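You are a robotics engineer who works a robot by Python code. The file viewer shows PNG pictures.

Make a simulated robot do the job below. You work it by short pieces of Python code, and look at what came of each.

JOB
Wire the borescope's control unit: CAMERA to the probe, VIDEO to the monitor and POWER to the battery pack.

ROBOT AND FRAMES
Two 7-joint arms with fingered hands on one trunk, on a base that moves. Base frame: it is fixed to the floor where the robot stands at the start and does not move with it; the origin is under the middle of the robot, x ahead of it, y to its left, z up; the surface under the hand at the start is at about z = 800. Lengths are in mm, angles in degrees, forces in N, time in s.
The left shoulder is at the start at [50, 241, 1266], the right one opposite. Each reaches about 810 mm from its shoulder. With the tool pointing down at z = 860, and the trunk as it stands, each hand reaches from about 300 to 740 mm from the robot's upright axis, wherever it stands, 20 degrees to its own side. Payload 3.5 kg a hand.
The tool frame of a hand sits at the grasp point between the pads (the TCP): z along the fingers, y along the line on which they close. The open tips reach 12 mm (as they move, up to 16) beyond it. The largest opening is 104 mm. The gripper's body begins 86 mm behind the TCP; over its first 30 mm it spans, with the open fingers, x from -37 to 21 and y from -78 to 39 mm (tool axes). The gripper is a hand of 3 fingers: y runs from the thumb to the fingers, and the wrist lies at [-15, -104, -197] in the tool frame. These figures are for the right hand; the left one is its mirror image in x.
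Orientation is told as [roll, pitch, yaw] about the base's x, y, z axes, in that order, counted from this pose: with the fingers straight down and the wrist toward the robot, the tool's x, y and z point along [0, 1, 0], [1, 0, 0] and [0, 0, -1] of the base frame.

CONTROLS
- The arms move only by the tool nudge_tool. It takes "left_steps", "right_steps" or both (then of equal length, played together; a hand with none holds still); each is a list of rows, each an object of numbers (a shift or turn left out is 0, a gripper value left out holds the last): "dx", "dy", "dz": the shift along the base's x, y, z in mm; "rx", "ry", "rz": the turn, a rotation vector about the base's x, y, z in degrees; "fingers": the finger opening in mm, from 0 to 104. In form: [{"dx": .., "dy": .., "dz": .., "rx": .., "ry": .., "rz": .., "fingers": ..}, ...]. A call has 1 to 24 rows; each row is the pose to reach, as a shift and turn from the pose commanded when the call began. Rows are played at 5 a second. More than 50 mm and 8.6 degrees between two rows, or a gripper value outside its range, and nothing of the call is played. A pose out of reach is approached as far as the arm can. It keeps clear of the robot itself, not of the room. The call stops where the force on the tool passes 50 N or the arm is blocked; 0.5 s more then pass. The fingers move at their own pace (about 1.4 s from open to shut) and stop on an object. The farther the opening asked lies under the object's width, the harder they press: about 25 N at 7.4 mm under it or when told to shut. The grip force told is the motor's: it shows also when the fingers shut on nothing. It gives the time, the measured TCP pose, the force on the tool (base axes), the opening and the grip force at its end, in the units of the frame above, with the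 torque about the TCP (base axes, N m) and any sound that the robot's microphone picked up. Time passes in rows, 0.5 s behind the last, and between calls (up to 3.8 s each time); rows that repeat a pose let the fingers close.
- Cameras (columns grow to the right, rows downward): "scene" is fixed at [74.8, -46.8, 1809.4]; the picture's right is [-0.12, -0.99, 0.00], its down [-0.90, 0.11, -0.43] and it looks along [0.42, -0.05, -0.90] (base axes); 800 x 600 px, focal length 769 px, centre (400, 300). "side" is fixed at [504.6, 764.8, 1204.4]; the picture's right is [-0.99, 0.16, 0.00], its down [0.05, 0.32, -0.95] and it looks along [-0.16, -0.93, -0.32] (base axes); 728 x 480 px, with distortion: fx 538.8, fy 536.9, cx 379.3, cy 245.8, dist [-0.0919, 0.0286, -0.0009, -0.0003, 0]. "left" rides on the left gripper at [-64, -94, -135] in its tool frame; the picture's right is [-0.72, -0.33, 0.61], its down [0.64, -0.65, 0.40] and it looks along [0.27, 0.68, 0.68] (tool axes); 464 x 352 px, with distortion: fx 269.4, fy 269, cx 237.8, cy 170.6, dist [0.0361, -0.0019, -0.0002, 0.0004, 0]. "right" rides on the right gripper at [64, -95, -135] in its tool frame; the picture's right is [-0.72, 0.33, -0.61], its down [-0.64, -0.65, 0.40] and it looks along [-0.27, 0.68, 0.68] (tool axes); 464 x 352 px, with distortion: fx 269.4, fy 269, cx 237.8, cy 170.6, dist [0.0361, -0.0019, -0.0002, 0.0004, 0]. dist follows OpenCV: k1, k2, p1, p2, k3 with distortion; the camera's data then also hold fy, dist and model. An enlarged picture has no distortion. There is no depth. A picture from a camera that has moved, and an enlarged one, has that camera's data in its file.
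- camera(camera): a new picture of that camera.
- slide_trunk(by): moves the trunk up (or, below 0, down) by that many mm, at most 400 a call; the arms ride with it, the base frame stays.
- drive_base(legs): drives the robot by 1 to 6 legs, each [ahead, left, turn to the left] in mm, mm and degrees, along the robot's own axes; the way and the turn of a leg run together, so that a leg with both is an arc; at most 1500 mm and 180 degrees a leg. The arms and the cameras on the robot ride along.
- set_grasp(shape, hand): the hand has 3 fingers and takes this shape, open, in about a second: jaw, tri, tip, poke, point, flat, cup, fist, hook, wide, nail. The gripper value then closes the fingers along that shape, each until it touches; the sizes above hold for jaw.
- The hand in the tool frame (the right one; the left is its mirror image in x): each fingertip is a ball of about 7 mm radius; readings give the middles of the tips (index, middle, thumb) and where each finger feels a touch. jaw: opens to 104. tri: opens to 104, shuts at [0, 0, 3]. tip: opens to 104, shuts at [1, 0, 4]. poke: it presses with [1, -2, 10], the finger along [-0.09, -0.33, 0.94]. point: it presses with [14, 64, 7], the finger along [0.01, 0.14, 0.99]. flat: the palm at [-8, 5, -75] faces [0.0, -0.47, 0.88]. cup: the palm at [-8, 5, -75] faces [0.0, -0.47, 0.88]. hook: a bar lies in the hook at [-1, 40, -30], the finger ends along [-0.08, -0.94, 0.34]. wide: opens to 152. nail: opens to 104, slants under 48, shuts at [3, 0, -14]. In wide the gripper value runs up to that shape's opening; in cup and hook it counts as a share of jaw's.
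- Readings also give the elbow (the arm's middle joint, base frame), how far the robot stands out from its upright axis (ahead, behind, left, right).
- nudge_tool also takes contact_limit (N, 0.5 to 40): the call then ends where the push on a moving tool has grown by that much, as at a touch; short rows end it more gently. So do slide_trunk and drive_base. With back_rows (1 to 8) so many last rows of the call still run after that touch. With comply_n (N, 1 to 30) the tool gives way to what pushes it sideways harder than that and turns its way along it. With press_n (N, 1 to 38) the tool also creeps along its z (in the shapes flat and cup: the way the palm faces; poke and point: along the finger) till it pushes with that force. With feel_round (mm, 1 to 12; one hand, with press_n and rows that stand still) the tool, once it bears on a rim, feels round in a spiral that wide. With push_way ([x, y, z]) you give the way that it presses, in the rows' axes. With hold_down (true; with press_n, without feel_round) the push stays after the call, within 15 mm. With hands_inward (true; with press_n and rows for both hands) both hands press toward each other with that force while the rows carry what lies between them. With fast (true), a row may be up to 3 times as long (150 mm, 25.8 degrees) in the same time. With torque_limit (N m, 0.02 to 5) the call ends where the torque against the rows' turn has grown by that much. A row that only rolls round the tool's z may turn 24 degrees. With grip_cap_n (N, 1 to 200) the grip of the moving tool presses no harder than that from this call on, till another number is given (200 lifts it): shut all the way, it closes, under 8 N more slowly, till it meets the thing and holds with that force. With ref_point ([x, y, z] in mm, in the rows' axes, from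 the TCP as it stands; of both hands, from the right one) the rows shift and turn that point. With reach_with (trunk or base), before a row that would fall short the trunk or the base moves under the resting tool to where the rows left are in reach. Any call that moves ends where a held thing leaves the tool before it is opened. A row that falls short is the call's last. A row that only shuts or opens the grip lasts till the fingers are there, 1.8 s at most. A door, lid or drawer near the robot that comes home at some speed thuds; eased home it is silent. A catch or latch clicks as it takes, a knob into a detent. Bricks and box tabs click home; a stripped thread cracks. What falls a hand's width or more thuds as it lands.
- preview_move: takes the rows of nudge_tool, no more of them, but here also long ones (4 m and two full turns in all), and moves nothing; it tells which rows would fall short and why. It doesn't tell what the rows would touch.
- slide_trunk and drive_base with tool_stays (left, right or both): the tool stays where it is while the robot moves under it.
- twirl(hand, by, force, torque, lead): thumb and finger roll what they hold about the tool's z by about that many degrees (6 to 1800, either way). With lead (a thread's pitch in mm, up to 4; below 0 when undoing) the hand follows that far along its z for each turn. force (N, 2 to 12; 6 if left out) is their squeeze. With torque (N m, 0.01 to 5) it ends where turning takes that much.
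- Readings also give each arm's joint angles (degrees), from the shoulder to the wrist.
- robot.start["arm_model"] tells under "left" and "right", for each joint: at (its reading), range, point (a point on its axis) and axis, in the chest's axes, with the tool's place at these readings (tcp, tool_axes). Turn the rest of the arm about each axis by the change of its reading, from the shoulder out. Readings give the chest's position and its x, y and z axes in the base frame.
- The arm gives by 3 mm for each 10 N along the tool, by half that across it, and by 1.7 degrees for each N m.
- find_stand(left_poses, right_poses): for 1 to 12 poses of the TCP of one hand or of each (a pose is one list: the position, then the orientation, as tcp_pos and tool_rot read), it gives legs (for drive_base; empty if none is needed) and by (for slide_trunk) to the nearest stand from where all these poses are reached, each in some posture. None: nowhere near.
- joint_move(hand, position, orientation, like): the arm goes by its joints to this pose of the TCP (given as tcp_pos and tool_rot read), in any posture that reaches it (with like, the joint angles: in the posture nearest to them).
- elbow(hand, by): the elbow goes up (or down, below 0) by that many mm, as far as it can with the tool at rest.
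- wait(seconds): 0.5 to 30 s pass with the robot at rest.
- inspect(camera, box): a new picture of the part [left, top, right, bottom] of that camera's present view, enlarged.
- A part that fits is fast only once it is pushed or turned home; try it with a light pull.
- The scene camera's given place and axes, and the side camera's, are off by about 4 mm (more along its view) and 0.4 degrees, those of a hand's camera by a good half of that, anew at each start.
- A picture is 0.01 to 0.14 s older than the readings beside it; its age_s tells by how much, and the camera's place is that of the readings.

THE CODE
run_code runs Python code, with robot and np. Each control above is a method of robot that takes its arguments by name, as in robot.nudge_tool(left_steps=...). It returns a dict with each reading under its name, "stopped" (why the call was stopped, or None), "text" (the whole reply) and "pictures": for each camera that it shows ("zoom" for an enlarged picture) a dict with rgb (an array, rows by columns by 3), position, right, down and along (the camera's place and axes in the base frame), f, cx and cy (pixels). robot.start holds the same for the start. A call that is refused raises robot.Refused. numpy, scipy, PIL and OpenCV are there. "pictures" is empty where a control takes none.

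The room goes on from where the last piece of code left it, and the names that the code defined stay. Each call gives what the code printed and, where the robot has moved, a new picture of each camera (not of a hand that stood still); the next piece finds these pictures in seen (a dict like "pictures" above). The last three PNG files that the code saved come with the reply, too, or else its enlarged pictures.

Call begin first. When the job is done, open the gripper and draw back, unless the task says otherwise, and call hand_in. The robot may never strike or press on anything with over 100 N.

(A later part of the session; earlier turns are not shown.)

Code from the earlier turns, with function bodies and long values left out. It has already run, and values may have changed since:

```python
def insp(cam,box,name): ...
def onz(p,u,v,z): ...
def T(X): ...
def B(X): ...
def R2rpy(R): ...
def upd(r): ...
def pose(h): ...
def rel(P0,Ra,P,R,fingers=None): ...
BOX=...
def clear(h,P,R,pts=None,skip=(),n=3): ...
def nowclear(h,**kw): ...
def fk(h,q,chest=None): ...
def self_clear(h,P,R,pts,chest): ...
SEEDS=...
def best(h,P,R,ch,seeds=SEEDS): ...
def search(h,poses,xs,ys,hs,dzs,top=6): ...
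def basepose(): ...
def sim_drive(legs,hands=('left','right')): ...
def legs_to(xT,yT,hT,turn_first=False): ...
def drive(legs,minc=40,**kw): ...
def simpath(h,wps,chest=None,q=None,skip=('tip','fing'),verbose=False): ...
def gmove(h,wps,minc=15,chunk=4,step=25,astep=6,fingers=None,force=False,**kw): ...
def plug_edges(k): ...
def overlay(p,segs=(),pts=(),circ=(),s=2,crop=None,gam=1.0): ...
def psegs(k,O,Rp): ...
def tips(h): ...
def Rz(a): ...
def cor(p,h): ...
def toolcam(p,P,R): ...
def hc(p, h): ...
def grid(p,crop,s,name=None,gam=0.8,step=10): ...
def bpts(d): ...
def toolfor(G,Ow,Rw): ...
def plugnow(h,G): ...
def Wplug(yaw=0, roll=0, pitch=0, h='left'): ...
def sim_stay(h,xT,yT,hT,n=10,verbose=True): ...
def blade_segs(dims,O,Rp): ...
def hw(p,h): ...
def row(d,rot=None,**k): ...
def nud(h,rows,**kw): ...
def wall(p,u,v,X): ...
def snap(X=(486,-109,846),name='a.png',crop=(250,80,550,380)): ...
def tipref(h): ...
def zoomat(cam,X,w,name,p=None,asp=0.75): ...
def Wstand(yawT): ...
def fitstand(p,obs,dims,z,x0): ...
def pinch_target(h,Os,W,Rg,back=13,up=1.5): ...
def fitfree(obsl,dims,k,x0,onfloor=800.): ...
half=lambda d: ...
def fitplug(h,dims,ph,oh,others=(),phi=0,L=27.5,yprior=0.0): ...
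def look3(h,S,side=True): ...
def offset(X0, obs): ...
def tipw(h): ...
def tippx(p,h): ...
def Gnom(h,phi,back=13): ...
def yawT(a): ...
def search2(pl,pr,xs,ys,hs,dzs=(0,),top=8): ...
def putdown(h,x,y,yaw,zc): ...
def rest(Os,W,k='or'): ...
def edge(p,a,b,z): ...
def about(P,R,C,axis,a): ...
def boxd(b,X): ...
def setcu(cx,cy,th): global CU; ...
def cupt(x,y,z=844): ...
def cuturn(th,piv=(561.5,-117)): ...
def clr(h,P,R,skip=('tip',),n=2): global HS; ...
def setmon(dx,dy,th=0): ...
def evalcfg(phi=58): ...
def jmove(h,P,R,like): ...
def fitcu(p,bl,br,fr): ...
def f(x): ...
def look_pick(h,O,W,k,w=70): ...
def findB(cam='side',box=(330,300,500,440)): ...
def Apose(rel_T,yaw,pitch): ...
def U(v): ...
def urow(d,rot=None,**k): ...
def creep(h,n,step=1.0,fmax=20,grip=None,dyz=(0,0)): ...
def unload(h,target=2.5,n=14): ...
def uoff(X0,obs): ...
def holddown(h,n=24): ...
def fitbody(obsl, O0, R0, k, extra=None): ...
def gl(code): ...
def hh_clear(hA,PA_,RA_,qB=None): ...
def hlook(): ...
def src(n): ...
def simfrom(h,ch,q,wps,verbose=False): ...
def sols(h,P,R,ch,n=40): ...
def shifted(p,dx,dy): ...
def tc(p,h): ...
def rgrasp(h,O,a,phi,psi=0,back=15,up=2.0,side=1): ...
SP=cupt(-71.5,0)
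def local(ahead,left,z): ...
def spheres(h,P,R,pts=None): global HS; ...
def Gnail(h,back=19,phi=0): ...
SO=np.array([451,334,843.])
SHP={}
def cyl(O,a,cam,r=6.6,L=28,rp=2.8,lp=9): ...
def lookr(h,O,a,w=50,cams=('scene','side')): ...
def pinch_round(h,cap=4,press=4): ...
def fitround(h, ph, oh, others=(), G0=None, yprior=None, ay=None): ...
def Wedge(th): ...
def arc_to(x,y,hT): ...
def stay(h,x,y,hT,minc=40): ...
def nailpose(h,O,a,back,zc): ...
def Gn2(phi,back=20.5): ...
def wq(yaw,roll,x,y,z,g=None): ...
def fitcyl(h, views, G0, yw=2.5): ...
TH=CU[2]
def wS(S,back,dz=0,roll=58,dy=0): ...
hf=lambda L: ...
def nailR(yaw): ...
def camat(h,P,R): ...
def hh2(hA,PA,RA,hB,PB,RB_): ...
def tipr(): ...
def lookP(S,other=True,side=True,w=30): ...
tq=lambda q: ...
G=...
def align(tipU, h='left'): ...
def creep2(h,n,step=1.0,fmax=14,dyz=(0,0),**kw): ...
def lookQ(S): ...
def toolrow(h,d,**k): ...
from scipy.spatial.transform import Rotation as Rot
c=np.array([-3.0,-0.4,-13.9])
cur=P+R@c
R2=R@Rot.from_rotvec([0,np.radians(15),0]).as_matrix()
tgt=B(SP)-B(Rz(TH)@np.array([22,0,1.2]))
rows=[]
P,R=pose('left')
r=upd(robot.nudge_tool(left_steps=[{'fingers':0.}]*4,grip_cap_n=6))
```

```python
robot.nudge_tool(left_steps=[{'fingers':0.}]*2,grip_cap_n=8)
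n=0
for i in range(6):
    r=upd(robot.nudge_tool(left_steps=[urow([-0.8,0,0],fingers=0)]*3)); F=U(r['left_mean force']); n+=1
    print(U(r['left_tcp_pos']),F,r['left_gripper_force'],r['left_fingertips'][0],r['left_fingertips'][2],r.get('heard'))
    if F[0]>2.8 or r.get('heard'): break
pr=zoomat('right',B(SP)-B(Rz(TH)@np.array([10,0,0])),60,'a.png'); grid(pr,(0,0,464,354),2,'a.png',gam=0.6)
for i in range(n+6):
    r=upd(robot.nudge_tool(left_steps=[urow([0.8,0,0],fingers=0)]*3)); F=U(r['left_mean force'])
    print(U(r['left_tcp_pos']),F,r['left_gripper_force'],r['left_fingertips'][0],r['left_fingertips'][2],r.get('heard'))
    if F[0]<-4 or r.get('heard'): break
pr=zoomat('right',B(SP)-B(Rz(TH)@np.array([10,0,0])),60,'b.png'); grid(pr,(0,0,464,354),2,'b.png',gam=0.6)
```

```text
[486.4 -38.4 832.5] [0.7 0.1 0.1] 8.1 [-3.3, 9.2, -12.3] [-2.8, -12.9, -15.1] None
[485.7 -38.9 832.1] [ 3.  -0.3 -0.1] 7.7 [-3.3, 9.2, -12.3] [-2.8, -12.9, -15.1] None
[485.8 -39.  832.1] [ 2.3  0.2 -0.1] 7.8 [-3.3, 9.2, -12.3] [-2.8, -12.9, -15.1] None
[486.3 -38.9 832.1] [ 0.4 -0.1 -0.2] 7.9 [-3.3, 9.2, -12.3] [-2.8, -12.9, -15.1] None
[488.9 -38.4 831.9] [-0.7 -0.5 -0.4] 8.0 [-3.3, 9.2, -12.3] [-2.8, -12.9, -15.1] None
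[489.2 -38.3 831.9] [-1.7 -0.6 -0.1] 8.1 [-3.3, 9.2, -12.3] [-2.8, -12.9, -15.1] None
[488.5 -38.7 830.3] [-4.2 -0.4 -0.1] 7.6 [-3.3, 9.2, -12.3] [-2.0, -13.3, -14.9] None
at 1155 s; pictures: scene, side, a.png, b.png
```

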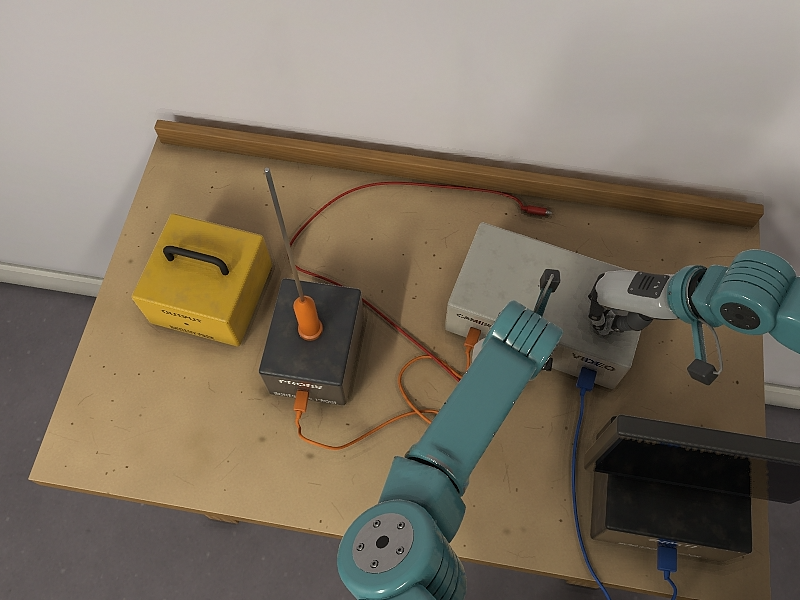

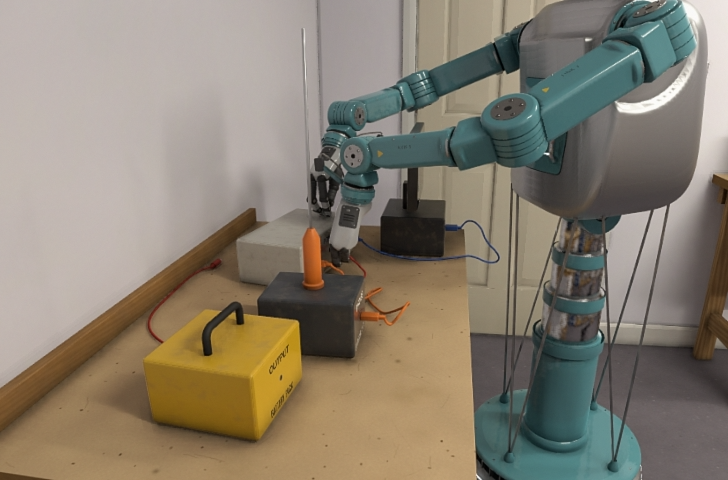

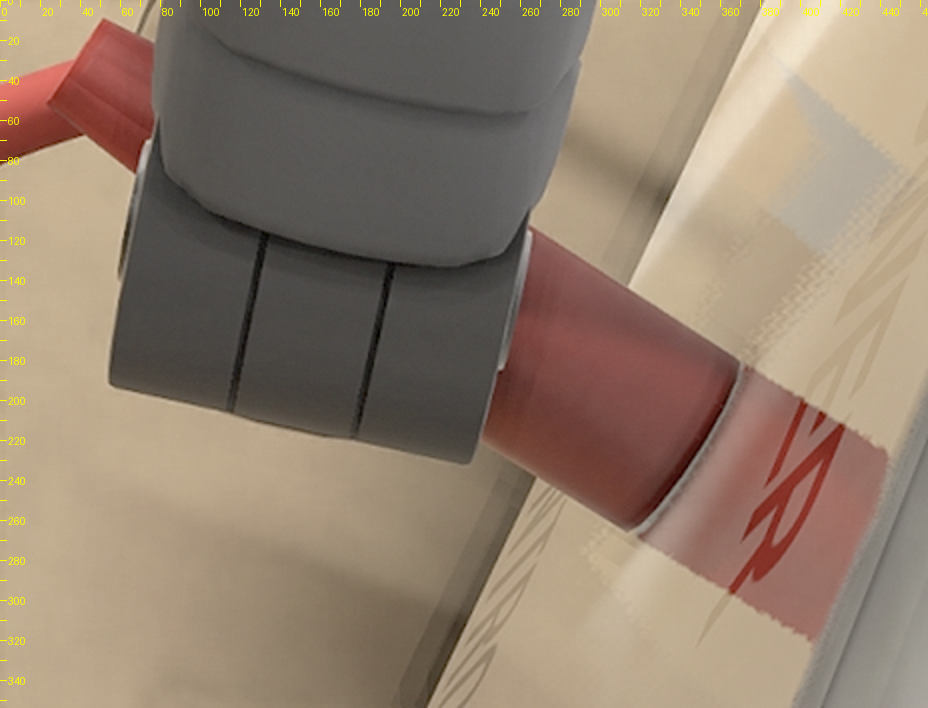

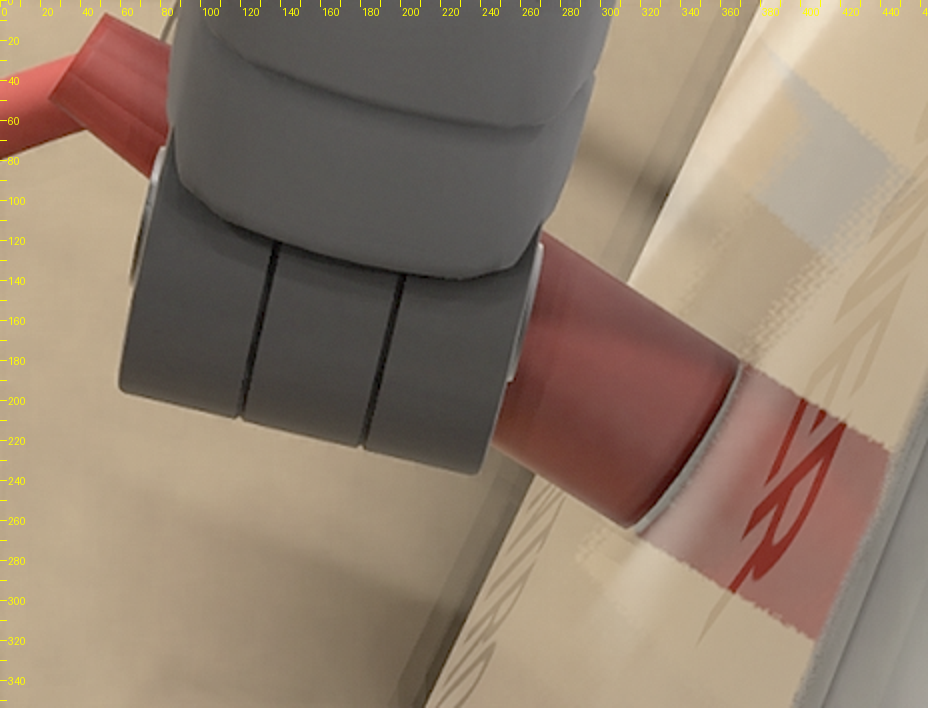

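```python
r=upd(robot.nudge_tool(left_steps=[urow([-1.8,0,0],fingers=0)]*3)); print(U(r['left_mean force']))
r=upd(robot.nudge_tool(left_steps=[{'fingers':22.}]*3)); print(r['left_width'],U(r['left_mean force']),r.get('left_touch'),r.get('heard'))
rows=[toolrow('left',[0,0,-d],fingers=22) for d in (4,8,13,19,26,34,42)]
r=nud('left',rows,contact_limit=2.5)
print(nowclear('left',n=5))
lookQ(SP)
```

```text
[-0.1  0.   0.1]
21.7 [0.3 0.2 0.2] None None
t=1160 stopped=None
 left T=[ 461.6 -111.8  863.6] rpy=[-12.3  37.7  68.6] F(T)=[ 0.1 -0.4 -0.2] M=[np.float64(0.0), np.float64(-0.02), np.float64(-0.02)] w=21.7 g=0.1 q=[ 64  15 -69  62  54 -77 118]
[('fing/orcam', 11), ('fing/cu', 24), ('tip/cu', 27), ('tip/orcam', 33), ('fing/table', 49)]
at 1160 s; pictures: scene, left, side, b.png, c.png, a.png
```

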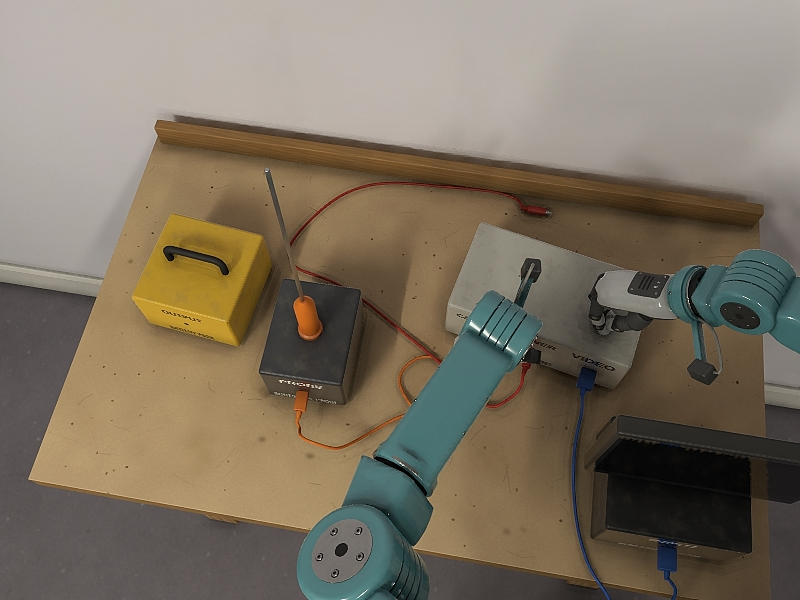

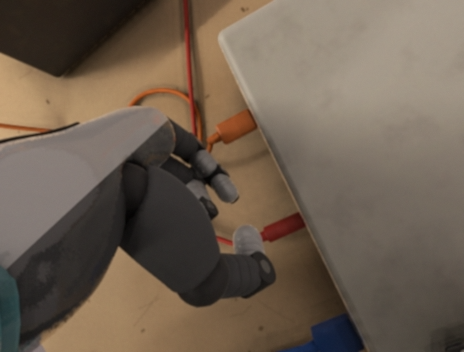

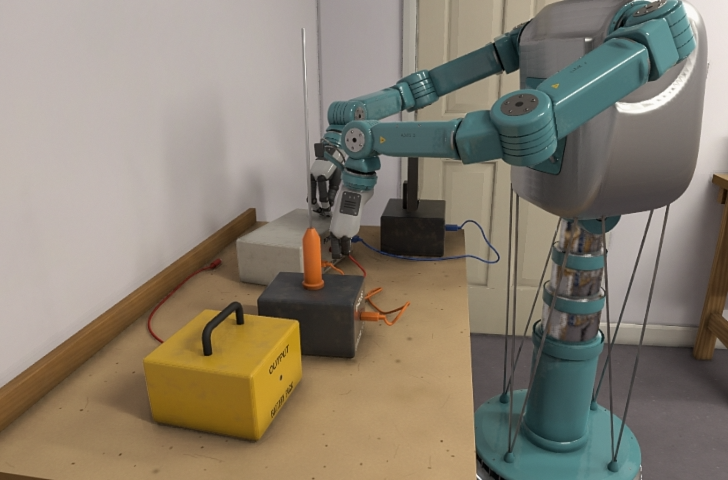

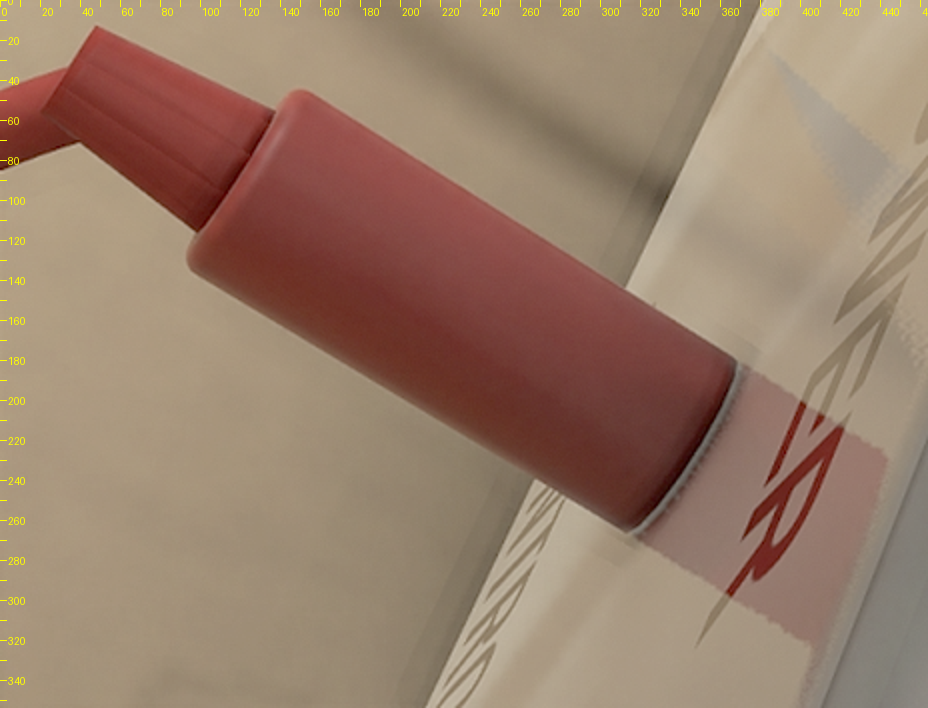

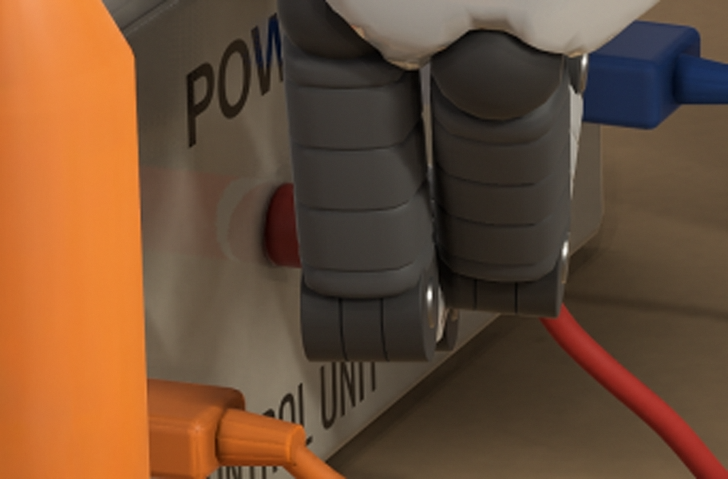

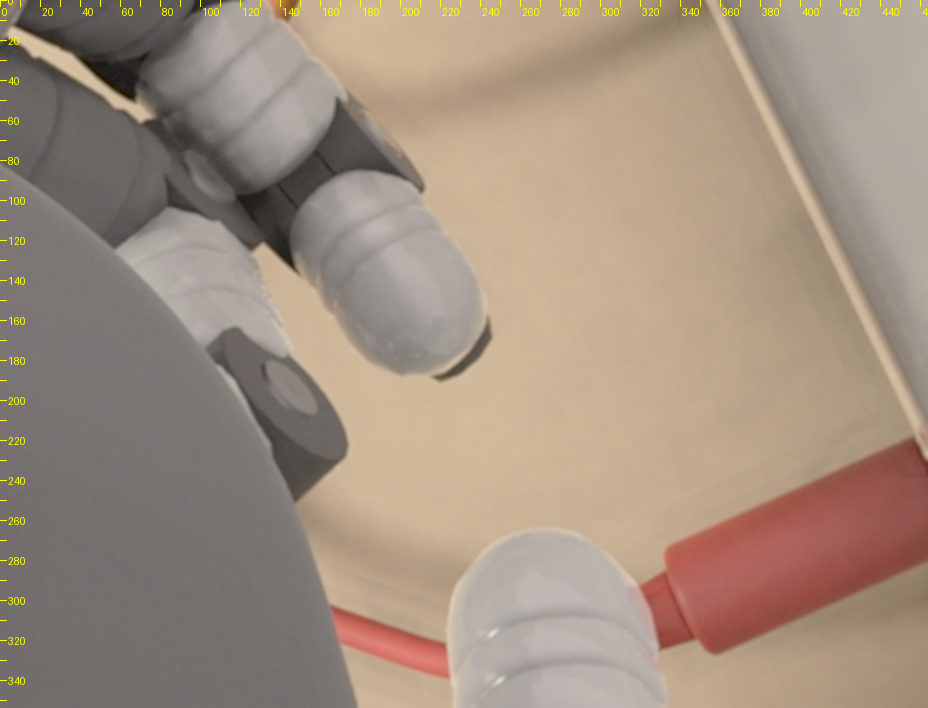

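```python
P,R=pose('left')
r=gmove('left',[(P+B([-4,0,25]),R),(P+B([-10,10,110]),R)],minc=15,step=15)
r=nud('right',[row([0,0,d]) for d in (3,6,10,16,25,40)])
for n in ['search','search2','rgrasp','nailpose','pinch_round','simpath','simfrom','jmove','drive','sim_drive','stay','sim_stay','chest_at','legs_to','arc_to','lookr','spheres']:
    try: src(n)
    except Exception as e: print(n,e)
print(BOX)
```

```text
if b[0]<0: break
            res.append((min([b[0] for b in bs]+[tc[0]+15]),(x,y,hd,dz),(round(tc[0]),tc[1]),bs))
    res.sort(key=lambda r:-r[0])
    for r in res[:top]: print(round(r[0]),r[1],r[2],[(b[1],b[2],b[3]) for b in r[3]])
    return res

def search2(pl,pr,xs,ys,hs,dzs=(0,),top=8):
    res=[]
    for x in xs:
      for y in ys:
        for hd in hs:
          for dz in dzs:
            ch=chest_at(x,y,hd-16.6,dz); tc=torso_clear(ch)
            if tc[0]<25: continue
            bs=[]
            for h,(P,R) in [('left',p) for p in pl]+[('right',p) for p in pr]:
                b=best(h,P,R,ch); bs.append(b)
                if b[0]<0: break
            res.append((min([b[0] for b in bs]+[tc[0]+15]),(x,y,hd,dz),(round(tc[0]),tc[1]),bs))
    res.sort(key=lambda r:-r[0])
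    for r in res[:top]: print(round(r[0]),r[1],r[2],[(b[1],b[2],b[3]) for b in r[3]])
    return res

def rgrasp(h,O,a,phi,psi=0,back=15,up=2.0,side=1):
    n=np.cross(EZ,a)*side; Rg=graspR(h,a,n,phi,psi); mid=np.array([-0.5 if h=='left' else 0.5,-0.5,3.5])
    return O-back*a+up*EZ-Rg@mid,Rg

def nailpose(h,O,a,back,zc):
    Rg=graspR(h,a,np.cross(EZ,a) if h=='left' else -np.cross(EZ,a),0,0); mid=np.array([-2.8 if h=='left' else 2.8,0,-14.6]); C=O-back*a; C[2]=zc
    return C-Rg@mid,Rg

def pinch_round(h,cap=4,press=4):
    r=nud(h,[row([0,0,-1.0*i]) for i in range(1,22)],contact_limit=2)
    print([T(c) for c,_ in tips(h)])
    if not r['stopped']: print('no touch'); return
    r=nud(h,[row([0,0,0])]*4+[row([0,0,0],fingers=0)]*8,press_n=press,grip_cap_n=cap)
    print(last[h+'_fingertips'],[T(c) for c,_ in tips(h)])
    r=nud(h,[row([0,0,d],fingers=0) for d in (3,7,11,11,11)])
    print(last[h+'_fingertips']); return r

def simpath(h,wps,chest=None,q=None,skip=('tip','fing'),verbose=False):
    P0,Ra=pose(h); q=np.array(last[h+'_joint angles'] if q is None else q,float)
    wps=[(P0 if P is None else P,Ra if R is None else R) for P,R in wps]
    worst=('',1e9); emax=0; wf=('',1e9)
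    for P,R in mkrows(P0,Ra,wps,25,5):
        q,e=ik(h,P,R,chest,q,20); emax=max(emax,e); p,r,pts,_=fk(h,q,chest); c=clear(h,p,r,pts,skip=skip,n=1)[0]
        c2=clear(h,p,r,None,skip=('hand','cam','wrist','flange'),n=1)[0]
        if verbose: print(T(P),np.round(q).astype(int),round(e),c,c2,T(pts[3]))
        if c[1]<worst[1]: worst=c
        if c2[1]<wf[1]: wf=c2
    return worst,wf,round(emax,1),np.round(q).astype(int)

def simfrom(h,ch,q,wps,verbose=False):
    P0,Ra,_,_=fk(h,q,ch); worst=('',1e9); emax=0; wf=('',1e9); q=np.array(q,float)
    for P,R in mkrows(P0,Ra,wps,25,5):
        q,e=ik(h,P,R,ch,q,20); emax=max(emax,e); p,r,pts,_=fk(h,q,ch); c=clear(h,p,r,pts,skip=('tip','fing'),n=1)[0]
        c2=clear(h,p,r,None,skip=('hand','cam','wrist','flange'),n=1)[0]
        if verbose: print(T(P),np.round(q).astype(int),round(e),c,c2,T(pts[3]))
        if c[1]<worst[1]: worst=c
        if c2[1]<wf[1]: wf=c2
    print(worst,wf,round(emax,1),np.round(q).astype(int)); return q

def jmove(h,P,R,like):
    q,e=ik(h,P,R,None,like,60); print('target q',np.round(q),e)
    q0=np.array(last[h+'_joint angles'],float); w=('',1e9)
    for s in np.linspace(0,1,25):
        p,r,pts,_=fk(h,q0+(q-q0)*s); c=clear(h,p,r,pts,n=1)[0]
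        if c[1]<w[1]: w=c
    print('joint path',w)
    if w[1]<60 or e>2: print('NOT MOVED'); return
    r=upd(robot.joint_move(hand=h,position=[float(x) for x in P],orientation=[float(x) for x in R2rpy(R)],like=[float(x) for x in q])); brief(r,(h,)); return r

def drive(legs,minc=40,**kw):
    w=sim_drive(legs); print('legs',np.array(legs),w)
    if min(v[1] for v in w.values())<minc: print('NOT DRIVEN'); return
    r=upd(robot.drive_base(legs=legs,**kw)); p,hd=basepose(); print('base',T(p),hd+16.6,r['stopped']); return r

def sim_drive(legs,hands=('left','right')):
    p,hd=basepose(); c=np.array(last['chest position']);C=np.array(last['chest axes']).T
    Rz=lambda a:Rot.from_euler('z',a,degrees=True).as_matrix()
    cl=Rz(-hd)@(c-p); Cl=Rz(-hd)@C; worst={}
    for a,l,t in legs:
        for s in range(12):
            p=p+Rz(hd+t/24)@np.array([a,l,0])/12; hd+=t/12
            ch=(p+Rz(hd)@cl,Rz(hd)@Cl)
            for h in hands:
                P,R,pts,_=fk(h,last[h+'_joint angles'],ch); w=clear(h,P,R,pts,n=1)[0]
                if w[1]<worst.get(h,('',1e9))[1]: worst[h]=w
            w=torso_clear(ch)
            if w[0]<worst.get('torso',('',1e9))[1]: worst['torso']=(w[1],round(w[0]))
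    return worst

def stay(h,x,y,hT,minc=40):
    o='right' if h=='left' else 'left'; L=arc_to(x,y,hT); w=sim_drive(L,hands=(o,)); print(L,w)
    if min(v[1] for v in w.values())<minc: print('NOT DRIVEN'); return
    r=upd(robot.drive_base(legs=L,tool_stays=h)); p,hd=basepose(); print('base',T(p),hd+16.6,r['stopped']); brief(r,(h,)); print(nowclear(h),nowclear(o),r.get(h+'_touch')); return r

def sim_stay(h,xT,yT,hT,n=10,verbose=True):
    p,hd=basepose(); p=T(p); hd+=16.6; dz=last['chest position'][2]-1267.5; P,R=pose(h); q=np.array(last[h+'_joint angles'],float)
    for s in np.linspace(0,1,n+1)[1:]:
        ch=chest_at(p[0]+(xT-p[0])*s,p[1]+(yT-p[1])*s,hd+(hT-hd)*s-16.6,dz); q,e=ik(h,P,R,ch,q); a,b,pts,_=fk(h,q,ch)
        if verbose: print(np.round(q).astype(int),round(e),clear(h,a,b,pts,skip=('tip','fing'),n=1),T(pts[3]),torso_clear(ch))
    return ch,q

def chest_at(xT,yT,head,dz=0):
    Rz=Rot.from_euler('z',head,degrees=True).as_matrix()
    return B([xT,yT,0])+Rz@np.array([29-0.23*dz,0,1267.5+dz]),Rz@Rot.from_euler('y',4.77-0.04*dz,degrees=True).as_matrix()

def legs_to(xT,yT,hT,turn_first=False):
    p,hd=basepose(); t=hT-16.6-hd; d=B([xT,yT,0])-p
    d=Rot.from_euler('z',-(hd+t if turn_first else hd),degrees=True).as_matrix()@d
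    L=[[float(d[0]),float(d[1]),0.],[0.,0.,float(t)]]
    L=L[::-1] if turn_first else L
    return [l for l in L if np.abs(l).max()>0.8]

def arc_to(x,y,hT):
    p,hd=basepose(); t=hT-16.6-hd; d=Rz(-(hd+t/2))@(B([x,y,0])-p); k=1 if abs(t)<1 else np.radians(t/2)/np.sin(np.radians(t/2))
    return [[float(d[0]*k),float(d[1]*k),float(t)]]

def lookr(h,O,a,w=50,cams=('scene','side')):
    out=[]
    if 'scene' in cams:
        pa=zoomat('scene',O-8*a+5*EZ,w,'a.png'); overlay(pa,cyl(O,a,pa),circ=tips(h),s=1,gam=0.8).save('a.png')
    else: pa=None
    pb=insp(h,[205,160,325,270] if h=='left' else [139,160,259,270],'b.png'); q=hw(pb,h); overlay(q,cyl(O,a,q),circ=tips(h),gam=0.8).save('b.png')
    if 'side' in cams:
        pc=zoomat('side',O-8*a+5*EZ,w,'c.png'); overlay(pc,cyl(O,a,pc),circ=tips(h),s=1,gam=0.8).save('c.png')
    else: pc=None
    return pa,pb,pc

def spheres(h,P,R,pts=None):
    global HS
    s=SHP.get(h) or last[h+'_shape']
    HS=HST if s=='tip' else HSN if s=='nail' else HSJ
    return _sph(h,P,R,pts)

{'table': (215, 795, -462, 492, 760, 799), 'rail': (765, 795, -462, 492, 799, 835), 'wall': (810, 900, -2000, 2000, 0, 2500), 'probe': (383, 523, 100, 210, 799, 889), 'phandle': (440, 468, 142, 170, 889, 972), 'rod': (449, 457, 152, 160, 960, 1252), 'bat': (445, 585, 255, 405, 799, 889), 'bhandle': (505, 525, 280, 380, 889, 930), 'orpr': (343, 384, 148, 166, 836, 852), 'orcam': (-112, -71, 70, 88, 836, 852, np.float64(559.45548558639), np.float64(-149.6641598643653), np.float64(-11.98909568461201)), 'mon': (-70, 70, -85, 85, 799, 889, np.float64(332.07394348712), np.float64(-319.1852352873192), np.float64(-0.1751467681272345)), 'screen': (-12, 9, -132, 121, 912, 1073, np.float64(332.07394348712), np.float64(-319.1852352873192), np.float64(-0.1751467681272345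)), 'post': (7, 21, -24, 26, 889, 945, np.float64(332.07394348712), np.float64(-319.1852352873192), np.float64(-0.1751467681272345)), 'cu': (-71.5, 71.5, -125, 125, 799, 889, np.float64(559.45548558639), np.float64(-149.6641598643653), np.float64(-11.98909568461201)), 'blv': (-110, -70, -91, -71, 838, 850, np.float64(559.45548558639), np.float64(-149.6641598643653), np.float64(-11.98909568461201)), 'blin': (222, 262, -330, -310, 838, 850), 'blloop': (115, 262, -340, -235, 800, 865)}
at 1164 s; pictures: scene, right, left, side
```

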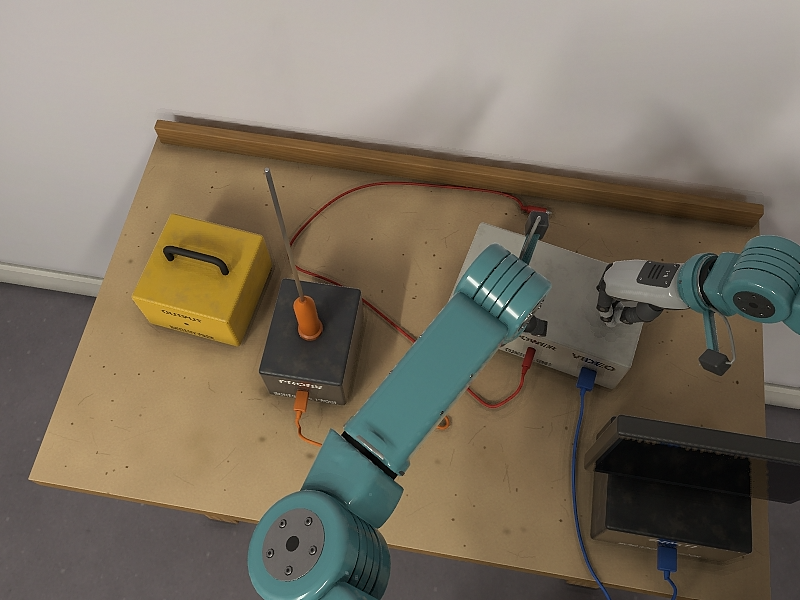

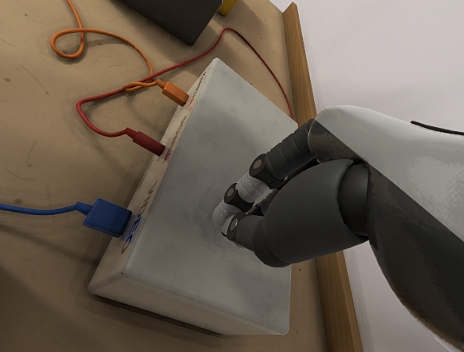

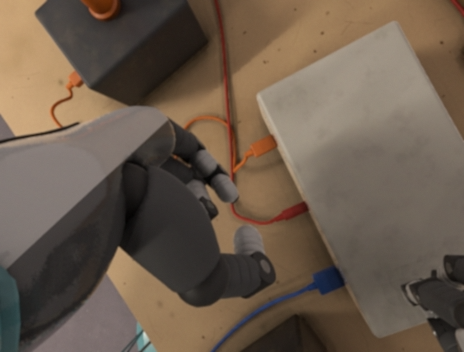

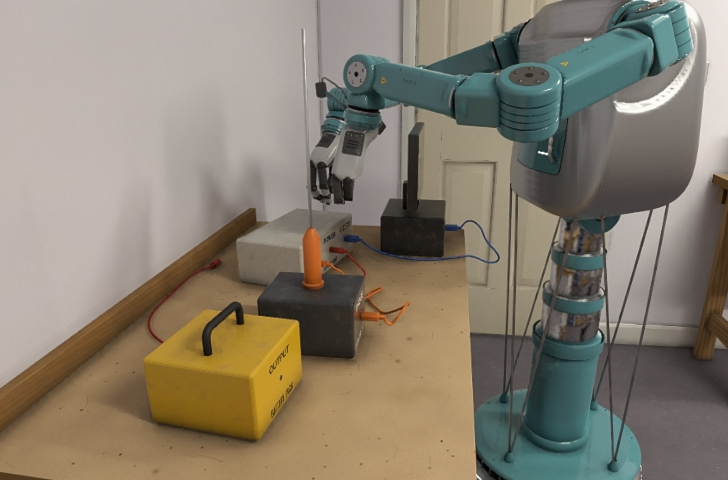

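```python
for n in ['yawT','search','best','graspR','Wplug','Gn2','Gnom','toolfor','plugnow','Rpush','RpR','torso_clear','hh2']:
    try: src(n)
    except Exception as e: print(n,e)
P,R=pose('right')
print(simpath('right',[(B([560,-380,985]),R),(B([520,-560,1130]),yawT(55))]))
```

```text
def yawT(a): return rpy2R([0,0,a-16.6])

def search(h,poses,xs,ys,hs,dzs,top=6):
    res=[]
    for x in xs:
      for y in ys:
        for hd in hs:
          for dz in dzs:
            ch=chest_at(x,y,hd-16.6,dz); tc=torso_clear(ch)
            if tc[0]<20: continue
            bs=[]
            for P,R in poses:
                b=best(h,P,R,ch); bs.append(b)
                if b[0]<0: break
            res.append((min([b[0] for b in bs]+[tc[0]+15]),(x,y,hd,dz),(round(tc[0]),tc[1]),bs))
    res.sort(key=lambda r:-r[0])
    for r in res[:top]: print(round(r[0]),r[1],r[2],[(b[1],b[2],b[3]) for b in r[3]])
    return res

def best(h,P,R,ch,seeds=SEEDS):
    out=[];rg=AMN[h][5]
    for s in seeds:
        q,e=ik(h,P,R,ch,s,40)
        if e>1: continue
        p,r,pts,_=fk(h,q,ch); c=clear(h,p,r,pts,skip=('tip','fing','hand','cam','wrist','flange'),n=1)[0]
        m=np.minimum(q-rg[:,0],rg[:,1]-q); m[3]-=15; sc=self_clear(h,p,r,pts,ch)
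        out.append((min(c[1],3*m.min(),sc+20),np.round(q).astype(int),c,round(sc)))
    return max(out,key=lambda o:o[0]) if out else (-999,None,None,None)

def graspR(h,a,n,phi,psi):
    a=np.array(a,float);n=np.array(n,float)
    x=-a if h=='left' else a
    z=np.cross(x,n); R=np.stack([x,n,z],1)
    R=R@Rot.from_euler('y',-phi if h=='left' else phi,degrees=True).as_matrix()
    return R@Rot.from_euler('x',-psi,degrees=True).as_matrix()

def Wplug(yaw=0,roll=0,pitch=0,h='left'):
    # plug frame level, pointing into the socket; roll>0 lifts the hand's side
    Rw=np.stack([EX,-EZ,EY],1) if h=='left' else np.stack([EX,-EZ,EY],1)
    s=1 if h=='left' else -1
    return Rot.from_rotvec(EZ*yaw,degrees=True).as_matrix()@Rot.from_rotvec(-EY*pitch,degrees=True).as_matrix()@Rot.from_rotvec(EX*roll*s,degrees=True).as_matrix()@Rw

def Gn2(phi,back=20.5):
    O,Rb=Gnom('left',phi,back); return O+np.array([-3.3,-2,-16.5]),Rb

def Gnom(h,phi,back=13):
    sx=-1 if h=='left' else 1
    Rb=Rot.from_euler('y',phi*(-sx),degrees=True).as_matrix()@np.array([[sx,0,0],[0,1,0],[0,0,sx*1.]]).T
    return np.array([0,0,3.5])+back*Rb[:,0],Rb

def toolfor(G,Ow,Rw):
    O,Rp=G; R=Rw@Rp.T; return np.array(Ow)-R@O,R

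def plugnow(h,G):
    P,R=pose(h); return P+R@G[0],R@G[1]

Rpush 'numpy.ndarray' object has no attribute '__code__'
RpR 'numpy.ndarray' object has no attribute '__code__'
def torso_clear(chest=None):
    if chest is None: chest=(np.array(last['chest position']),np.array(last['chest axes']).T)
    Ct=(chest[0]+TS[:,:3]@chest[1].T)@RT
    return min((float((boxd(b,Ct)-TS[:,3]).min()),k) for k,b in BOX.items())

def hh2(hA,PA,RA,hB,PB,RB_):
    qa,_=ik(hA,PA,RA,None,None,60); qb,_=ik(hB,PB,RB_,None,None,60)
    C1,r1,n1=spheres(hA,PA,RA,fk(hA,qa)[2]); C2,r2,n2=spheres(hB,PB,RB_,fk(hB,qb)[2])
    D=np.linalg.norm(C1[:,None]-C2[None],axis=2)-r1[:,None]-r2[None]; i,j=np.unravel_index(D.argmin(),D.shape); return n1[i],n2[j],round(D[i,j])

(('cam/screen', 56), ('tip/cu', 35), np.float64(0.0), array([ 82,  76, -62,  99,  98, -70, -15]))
at 1164 s; pictures: none, as the robot has not moved
```

```python
P,R=pose('right')
r=gmove('right',[(B([560,-380,985]),R),(B([520,-560,1130]),yawT(55))],minc=25)
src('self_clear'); print(SEEDS); print(G); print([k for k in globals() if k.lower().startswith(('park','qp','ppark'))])
pa=insp('scene',[270,150,590,390],'a.png')
pb=insp('scene',[120,200,290,360],'b.png')
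```

```text
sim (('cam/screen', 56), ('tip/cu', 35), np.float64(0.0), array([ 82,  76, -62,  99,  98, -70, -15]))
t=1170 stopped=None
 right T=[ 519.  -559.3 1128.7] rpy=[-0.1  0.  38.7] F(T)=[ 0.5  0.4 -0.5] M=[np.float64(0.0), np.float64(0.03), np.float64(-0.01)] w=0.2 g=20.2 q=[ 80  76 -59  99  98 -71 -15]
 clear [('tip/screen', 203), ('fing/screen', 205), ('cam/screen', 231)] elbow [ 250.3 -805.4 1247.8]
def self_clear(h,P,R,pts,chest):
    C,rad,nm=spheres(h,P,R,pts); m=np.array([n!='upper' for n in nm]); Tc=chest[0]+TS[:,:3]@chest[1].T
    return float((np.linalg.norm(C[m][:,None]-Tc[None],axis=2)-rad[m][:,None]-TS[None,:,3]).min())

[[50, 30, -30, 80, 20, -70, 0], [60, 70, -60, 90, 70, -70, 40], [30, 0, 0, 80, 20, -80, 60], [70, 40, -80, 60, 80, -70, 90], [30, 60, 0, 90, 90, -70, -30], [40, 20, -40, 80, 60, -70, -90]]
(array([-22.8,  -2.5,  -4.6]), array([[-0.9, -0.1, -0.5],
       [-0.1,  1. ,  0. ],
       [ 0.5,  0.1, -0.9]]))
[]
at 1170 s; pictures: scene, right, side, a.png, b.png
```

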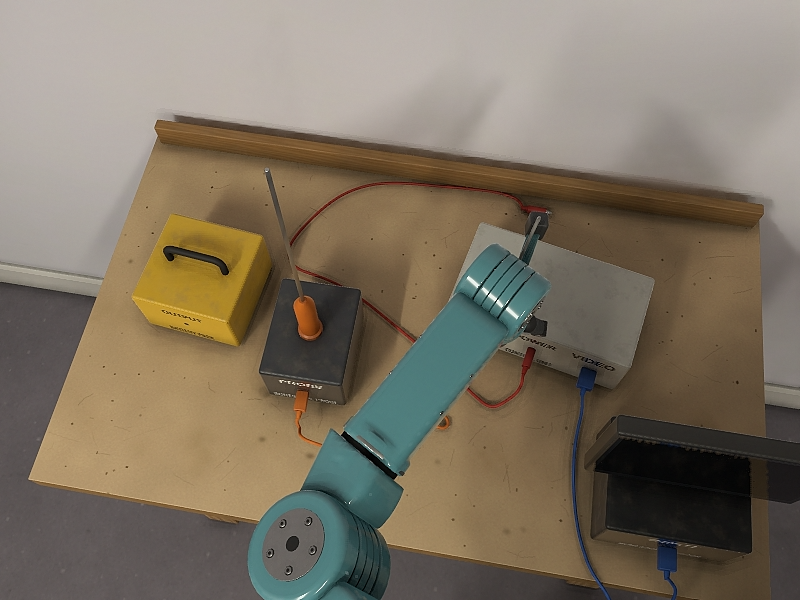

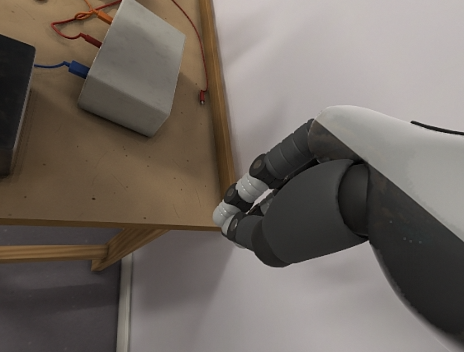

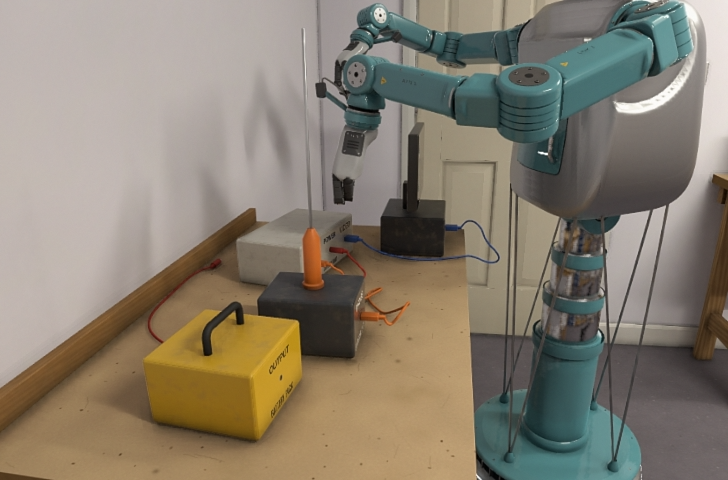

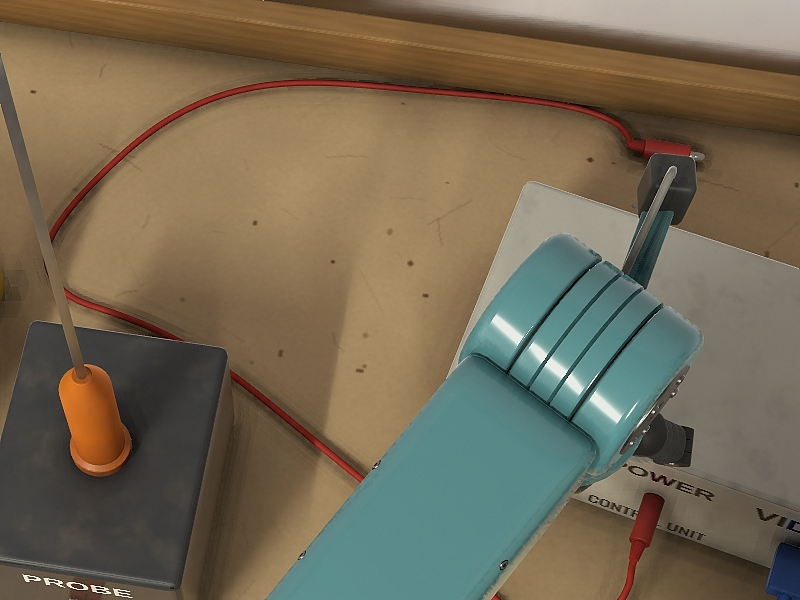

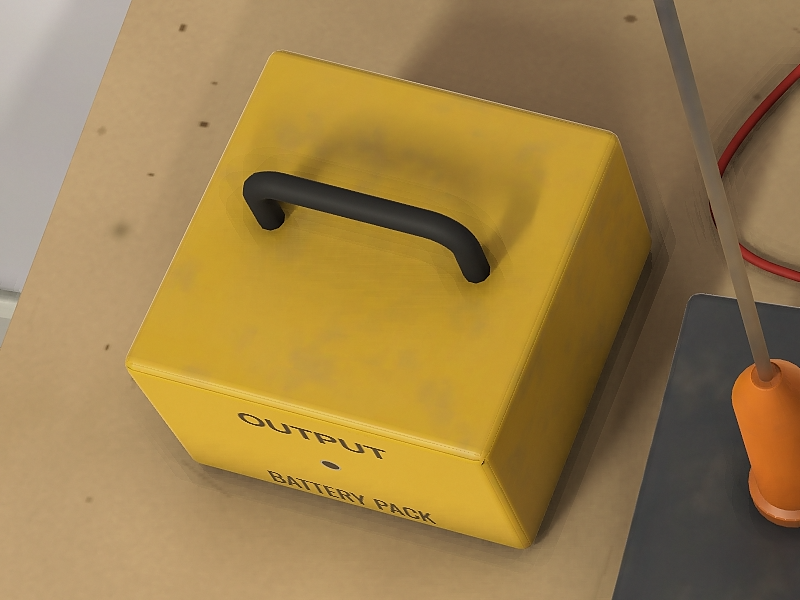

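```python
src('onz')
cs=[T(onz(pb,uv,889)) if True else 0 for uv in []]
try:
    cs=[T(onz(pb,u,v,889)) for u,v in [(276,50),(617,133),(484,463),(125,364)]]
except Exception as e:
    print(e); cs=[T(onz(pb,(u,v),889)) for u,v in [(276,50),(617,133),(484,463),(125,364)]]
print(cs)
cs=np.array(cs); cen=cs.mean(0); d=(cs[3]-cs[2])+(cs[0]-cs[1]); print(cen,np.degrees(np.arctan2(-d[0],d[1])),np.linalg.norm(d)/2,np.linalg.norm((cs[0]-cs[3])+(cs[1]-cs[2]))/2)
try: print([T(onz(pb,u,v,889)) for u,v in [(272,222),(477,274)]])
except: print([T(onz(pb,(u,v),889)) for u,v in [(272,222),(477,274)]])
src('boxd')
```

```text
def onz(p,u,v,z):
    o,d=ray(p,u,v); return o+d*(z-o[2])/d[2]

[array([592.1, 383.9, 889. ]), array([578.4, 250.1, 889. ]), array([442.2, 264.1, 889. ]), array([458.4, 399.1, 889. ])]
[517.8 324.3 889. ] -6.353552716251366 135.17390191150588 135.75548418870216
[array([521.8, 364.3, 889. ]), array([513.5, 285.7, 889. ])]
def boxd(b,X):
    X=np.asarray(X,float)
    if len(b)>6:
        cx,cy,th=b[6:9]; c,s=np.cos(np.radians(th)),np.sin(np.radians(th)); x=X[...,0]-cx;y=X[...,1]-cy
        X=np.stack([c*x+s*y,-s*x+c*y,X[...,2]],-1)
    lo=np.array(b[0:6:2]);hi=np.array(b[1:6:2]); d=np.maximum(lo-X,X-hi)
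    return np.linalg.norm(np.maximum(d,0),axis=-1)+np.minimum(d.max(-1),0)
at 1170 s; pictures: none, as the robot has not moved
```

```python
BAT=(517.8,324.3,-6.35)
def setbat(c):
    global BAT; BAT=c
    BOX['bat']=(-68.5,68.5,-68.5,68.5,799,889)+tuple(c); BOX['bhandle']=(-7,7,-47,47,889,932)+tuple(c)
setbat(BAT)
def batpt(x,y,z): return np.array([BAT[0],BAT[1],0])+Rz(BAT[2])@np.array([x,y,0.])+np.array([0,0,z])
print(batpt(-68,0,844),SO)
BOX['redp']=(-110,-70,-6,6,838,850)+tuple(BOX['cu'][6:])
def Gn(h,phi,back=20.5):
    O,Rb=Gnom(h,phi,back); return O+np.array([-3.3 if h=='left' else 3.3,-2,-16.5]),Rb
def wsock(h,g,S,yaw,back,roll,dz=0,dy=0,pitch=0):
    X=np.array(S)+Rz(yaw)@np.array([-back,dy,dz])
    return toolfor(g,B(X),Wplug(yaw,roll,pitch,h))
for h in ('left','right'):
    g=Gn(h,25)
    for roll in (30,50,70,90):
        P,R=wsock(h,g,SO,-6.35,1,roll); SHP[h]='nail'
        print(h,roll,T(P),'z',T(R[:,2]*100),'y',T(R[:,1]*100),'wrist',T(P+R@np.array([15 if h=='left' else -15,-104,-197])),'cam',T(P+R@np.array([-64 if h=='left' else 64,-94,-135])),clear(h,P,R))
```

```text
[450.2 331.8 844. ] [451. 334. 843.]
left 30 [431.  325.8 834.7] z [ 33.3 -82.7 -45.3] y [  5.5  49.7 -86.6] wrist [ 345.5  433.  1010.8] cam [441.  407.5 990.8] [('fing/table', 8), ('fing/bat', 12), ('tip/bat', 15)]
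left 50 [431.4 329.2 831.6] z [ 35.6 -62.6 -69.4] y [  8.5  76.1 -64.3] wrist [ 338.5  370.7 1030.4] cam [ 435.   353.  1006.5] [('fing/bat', 12), ('tip/bat', 15), ('fing/table', 16)]
left 70 [431.8 333.5 829.9] z [ 38.6 -35.5 -85.2] y [ 10.4  93.4 -34.2] wrist [ 331.3  305.6 1027.3] cam [ 428.7  296.4 1002.5] [('fing/bat', 12), ('tip/bat', 15), ('fing/table', 26)]
left 90 [432.3 338.1 829.8] z [ 42.   -4.7 -90.6] y [11.1 99.4  0. ] wrist [ 324.6  245.4 1002. ] cam [422.9 244.6 979.2] [('fing/bat', 12), ('tip/bat', 15), ('fing/table', 36)]
right 30 [433.3 346.4 834.7] z [ 50.7  73.3 -45.3] y [ -5.5 -49.7 -86.6] wrist [ 326.3  260.6 1010.8] cam [425.1 264.5 990.8] [('fing/table', 8), ('fing/bat', 12), ('tip/bat', 15)]
right 50 [432.9 343.  831.6] z [ 48.4  53.2 -69.4] y [ -8.5 -76.1 -64.3] wrist [ 333.2  322.9 1030.4] cam [ 431.2  319.  1006.5] [('fing/bat', 12), ('tip/bat', 15), ('fing/table', 16)]
right 70 [432.4 338.7 829.9] z [ 45.4  26.1 -85.2] y [-10.4 -93.4 -34.2] wrist [ 340.4  388.  1027.3] cam [ 437.5  375.6 1002.5] [('fing/bat', 12), ('tip/bat', 15), ('fing/table', 26)]
right 90 [431.9 334.1 829.8] z [ 42.   -4.7 -90.6] y [-11.1 -99.4   0. ] wrist [ 347.1  448.2 1002. ] cam [443.2 427.4 979.2] [('fing/bat', 12), ('tip/bat', 15), ('fing/table', 36)]
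at 1170 s; pictures: none, as the robot has not moved
```

```python
SHP.clear(); SHP['left']='tip'
O2=B([735,-140.5,805.9]); a2=B([0,-1,0])
P1,R1=rgrasp('left',O2,a2,0,6)
P2,R2=nailpose('left',B([665,0,805.9]),a2,20,807)
print(T(P1),R2rpy(R1),clear('left',P1,R1,n=4)); print(T(P2),R2rpy(R2),clear('left',P2,R2,n=4))
import time; t0=time.time()
res=search('left',[(P1,R1),(P2,R2)],[-62,-30],[-330,-286,-240,-200],[-50,-42,-30],[0,-40],top=10); print(time.time()-t0)
```

```text
[ 735.1 -125.   811.4] [  0.   -6.  -16.6] [('tip/table', 2), ('fing/rail', 4), ('hand/cu', 11), ('tip/rail', 14)]
[665.   22.8 792.4] [  0.    0.  -16.6] [('tip/table', -18), ('fing/table', -5), ('cam/cu', 16), ('hand/cu', 35)]
60 (-62, -330, -50, 0) (53, 'blloop') [(array([ -1,  56,   6,  56,  40, -31,  32]), ('fore/cu', 60), 231), (array([-15,  47,  43,  49,  59, -39, -15]), ('fore/cu', 69), 209)]
60 (-62, -330, -42, 0) (50, 'blloop') [(array([ 41,  65, -66,  49,  48, -21,  57]), ('fore/cu', 60), 256), (array([  0,  48,  29,  48,  52, -40, -11]), ('fore/cu', 69), 211)]
60 (-62, -286, -50, 0) (51, 'blloop') [(array([  4,  53,   4,  59,  31, -36,  38]), ('fore/cu', 60), 225), (array([-25,  80, -27,  59,  66,  -3,  56]), ('fore/cu', 69), 271)]
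60 (-62, -286, -42, 0) (49, 'blloop') [(array([ 24,  45,  -5,  52,  26, -38,  30]), ('fore/cu', 60), 209), (array([  0,  45,  27,  57,  42, -43,   1]), ('fore/cu', 69), 199)]
60 (-62, -240, -50, 0) (51, 'blloop') [(array([ 10,  49,   2,  60,  23, -41,  41]), ('fore/cu', 60), 214), (array([-11,  39,  40,  66,  37, -46,   6]), ('fore/phandle', 63), 178)]
60 (-62, -240, -42, 0) (49, 'blloop') [(array([ 28,  41,  -6,  52,  18, -42,  34]), ('fore/cu', 60), 195), (array([  3,  39,  28,  63,  31, -47,   6]), ('fore/phandle', 61), 179)]
55 (-30, -330, -50, 0) (40, 'blloop') [(array([-14,  56,  12,  68,  33, -34,  43]), ('fore/cu', 60), 229), (array([-25,  42,  46,  61,  56, -39,  -7]), ('fore/cu', 69), 196)]
54 (-62, -200, -50, 0) (51, 'blloop') [(array([ 16,  45,   1,  60,  17, -44,  42]), ('fore/cu', 60), 205), (array([ -6,  36,  39,  71,  29, -50,  10]), ('fore/phandle', 54), 163)]
54 (-62, -200, -42, 0) (50, 'blloop') [(array([ 32,  37,  -8,  51,  12, -43,  36]), ('fore/cu', 60), 181), (array([  7,  35,  28,  67,  23, -51,   9]), ('fore/phandle', 54), 164)]
52 (-30, -286, -50, 0) (37, 'blloop') [(array([ -7,  52,  11,  71,  26, -40,  45]), ('fore/cu', 60), 217), (array([-22,  38,  45,  70,  45, -43,   2]), ('fore/phandle', 67), 179)]
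1.77834153175354
at 1170 s; pictures: none, as the robot has not moved
```

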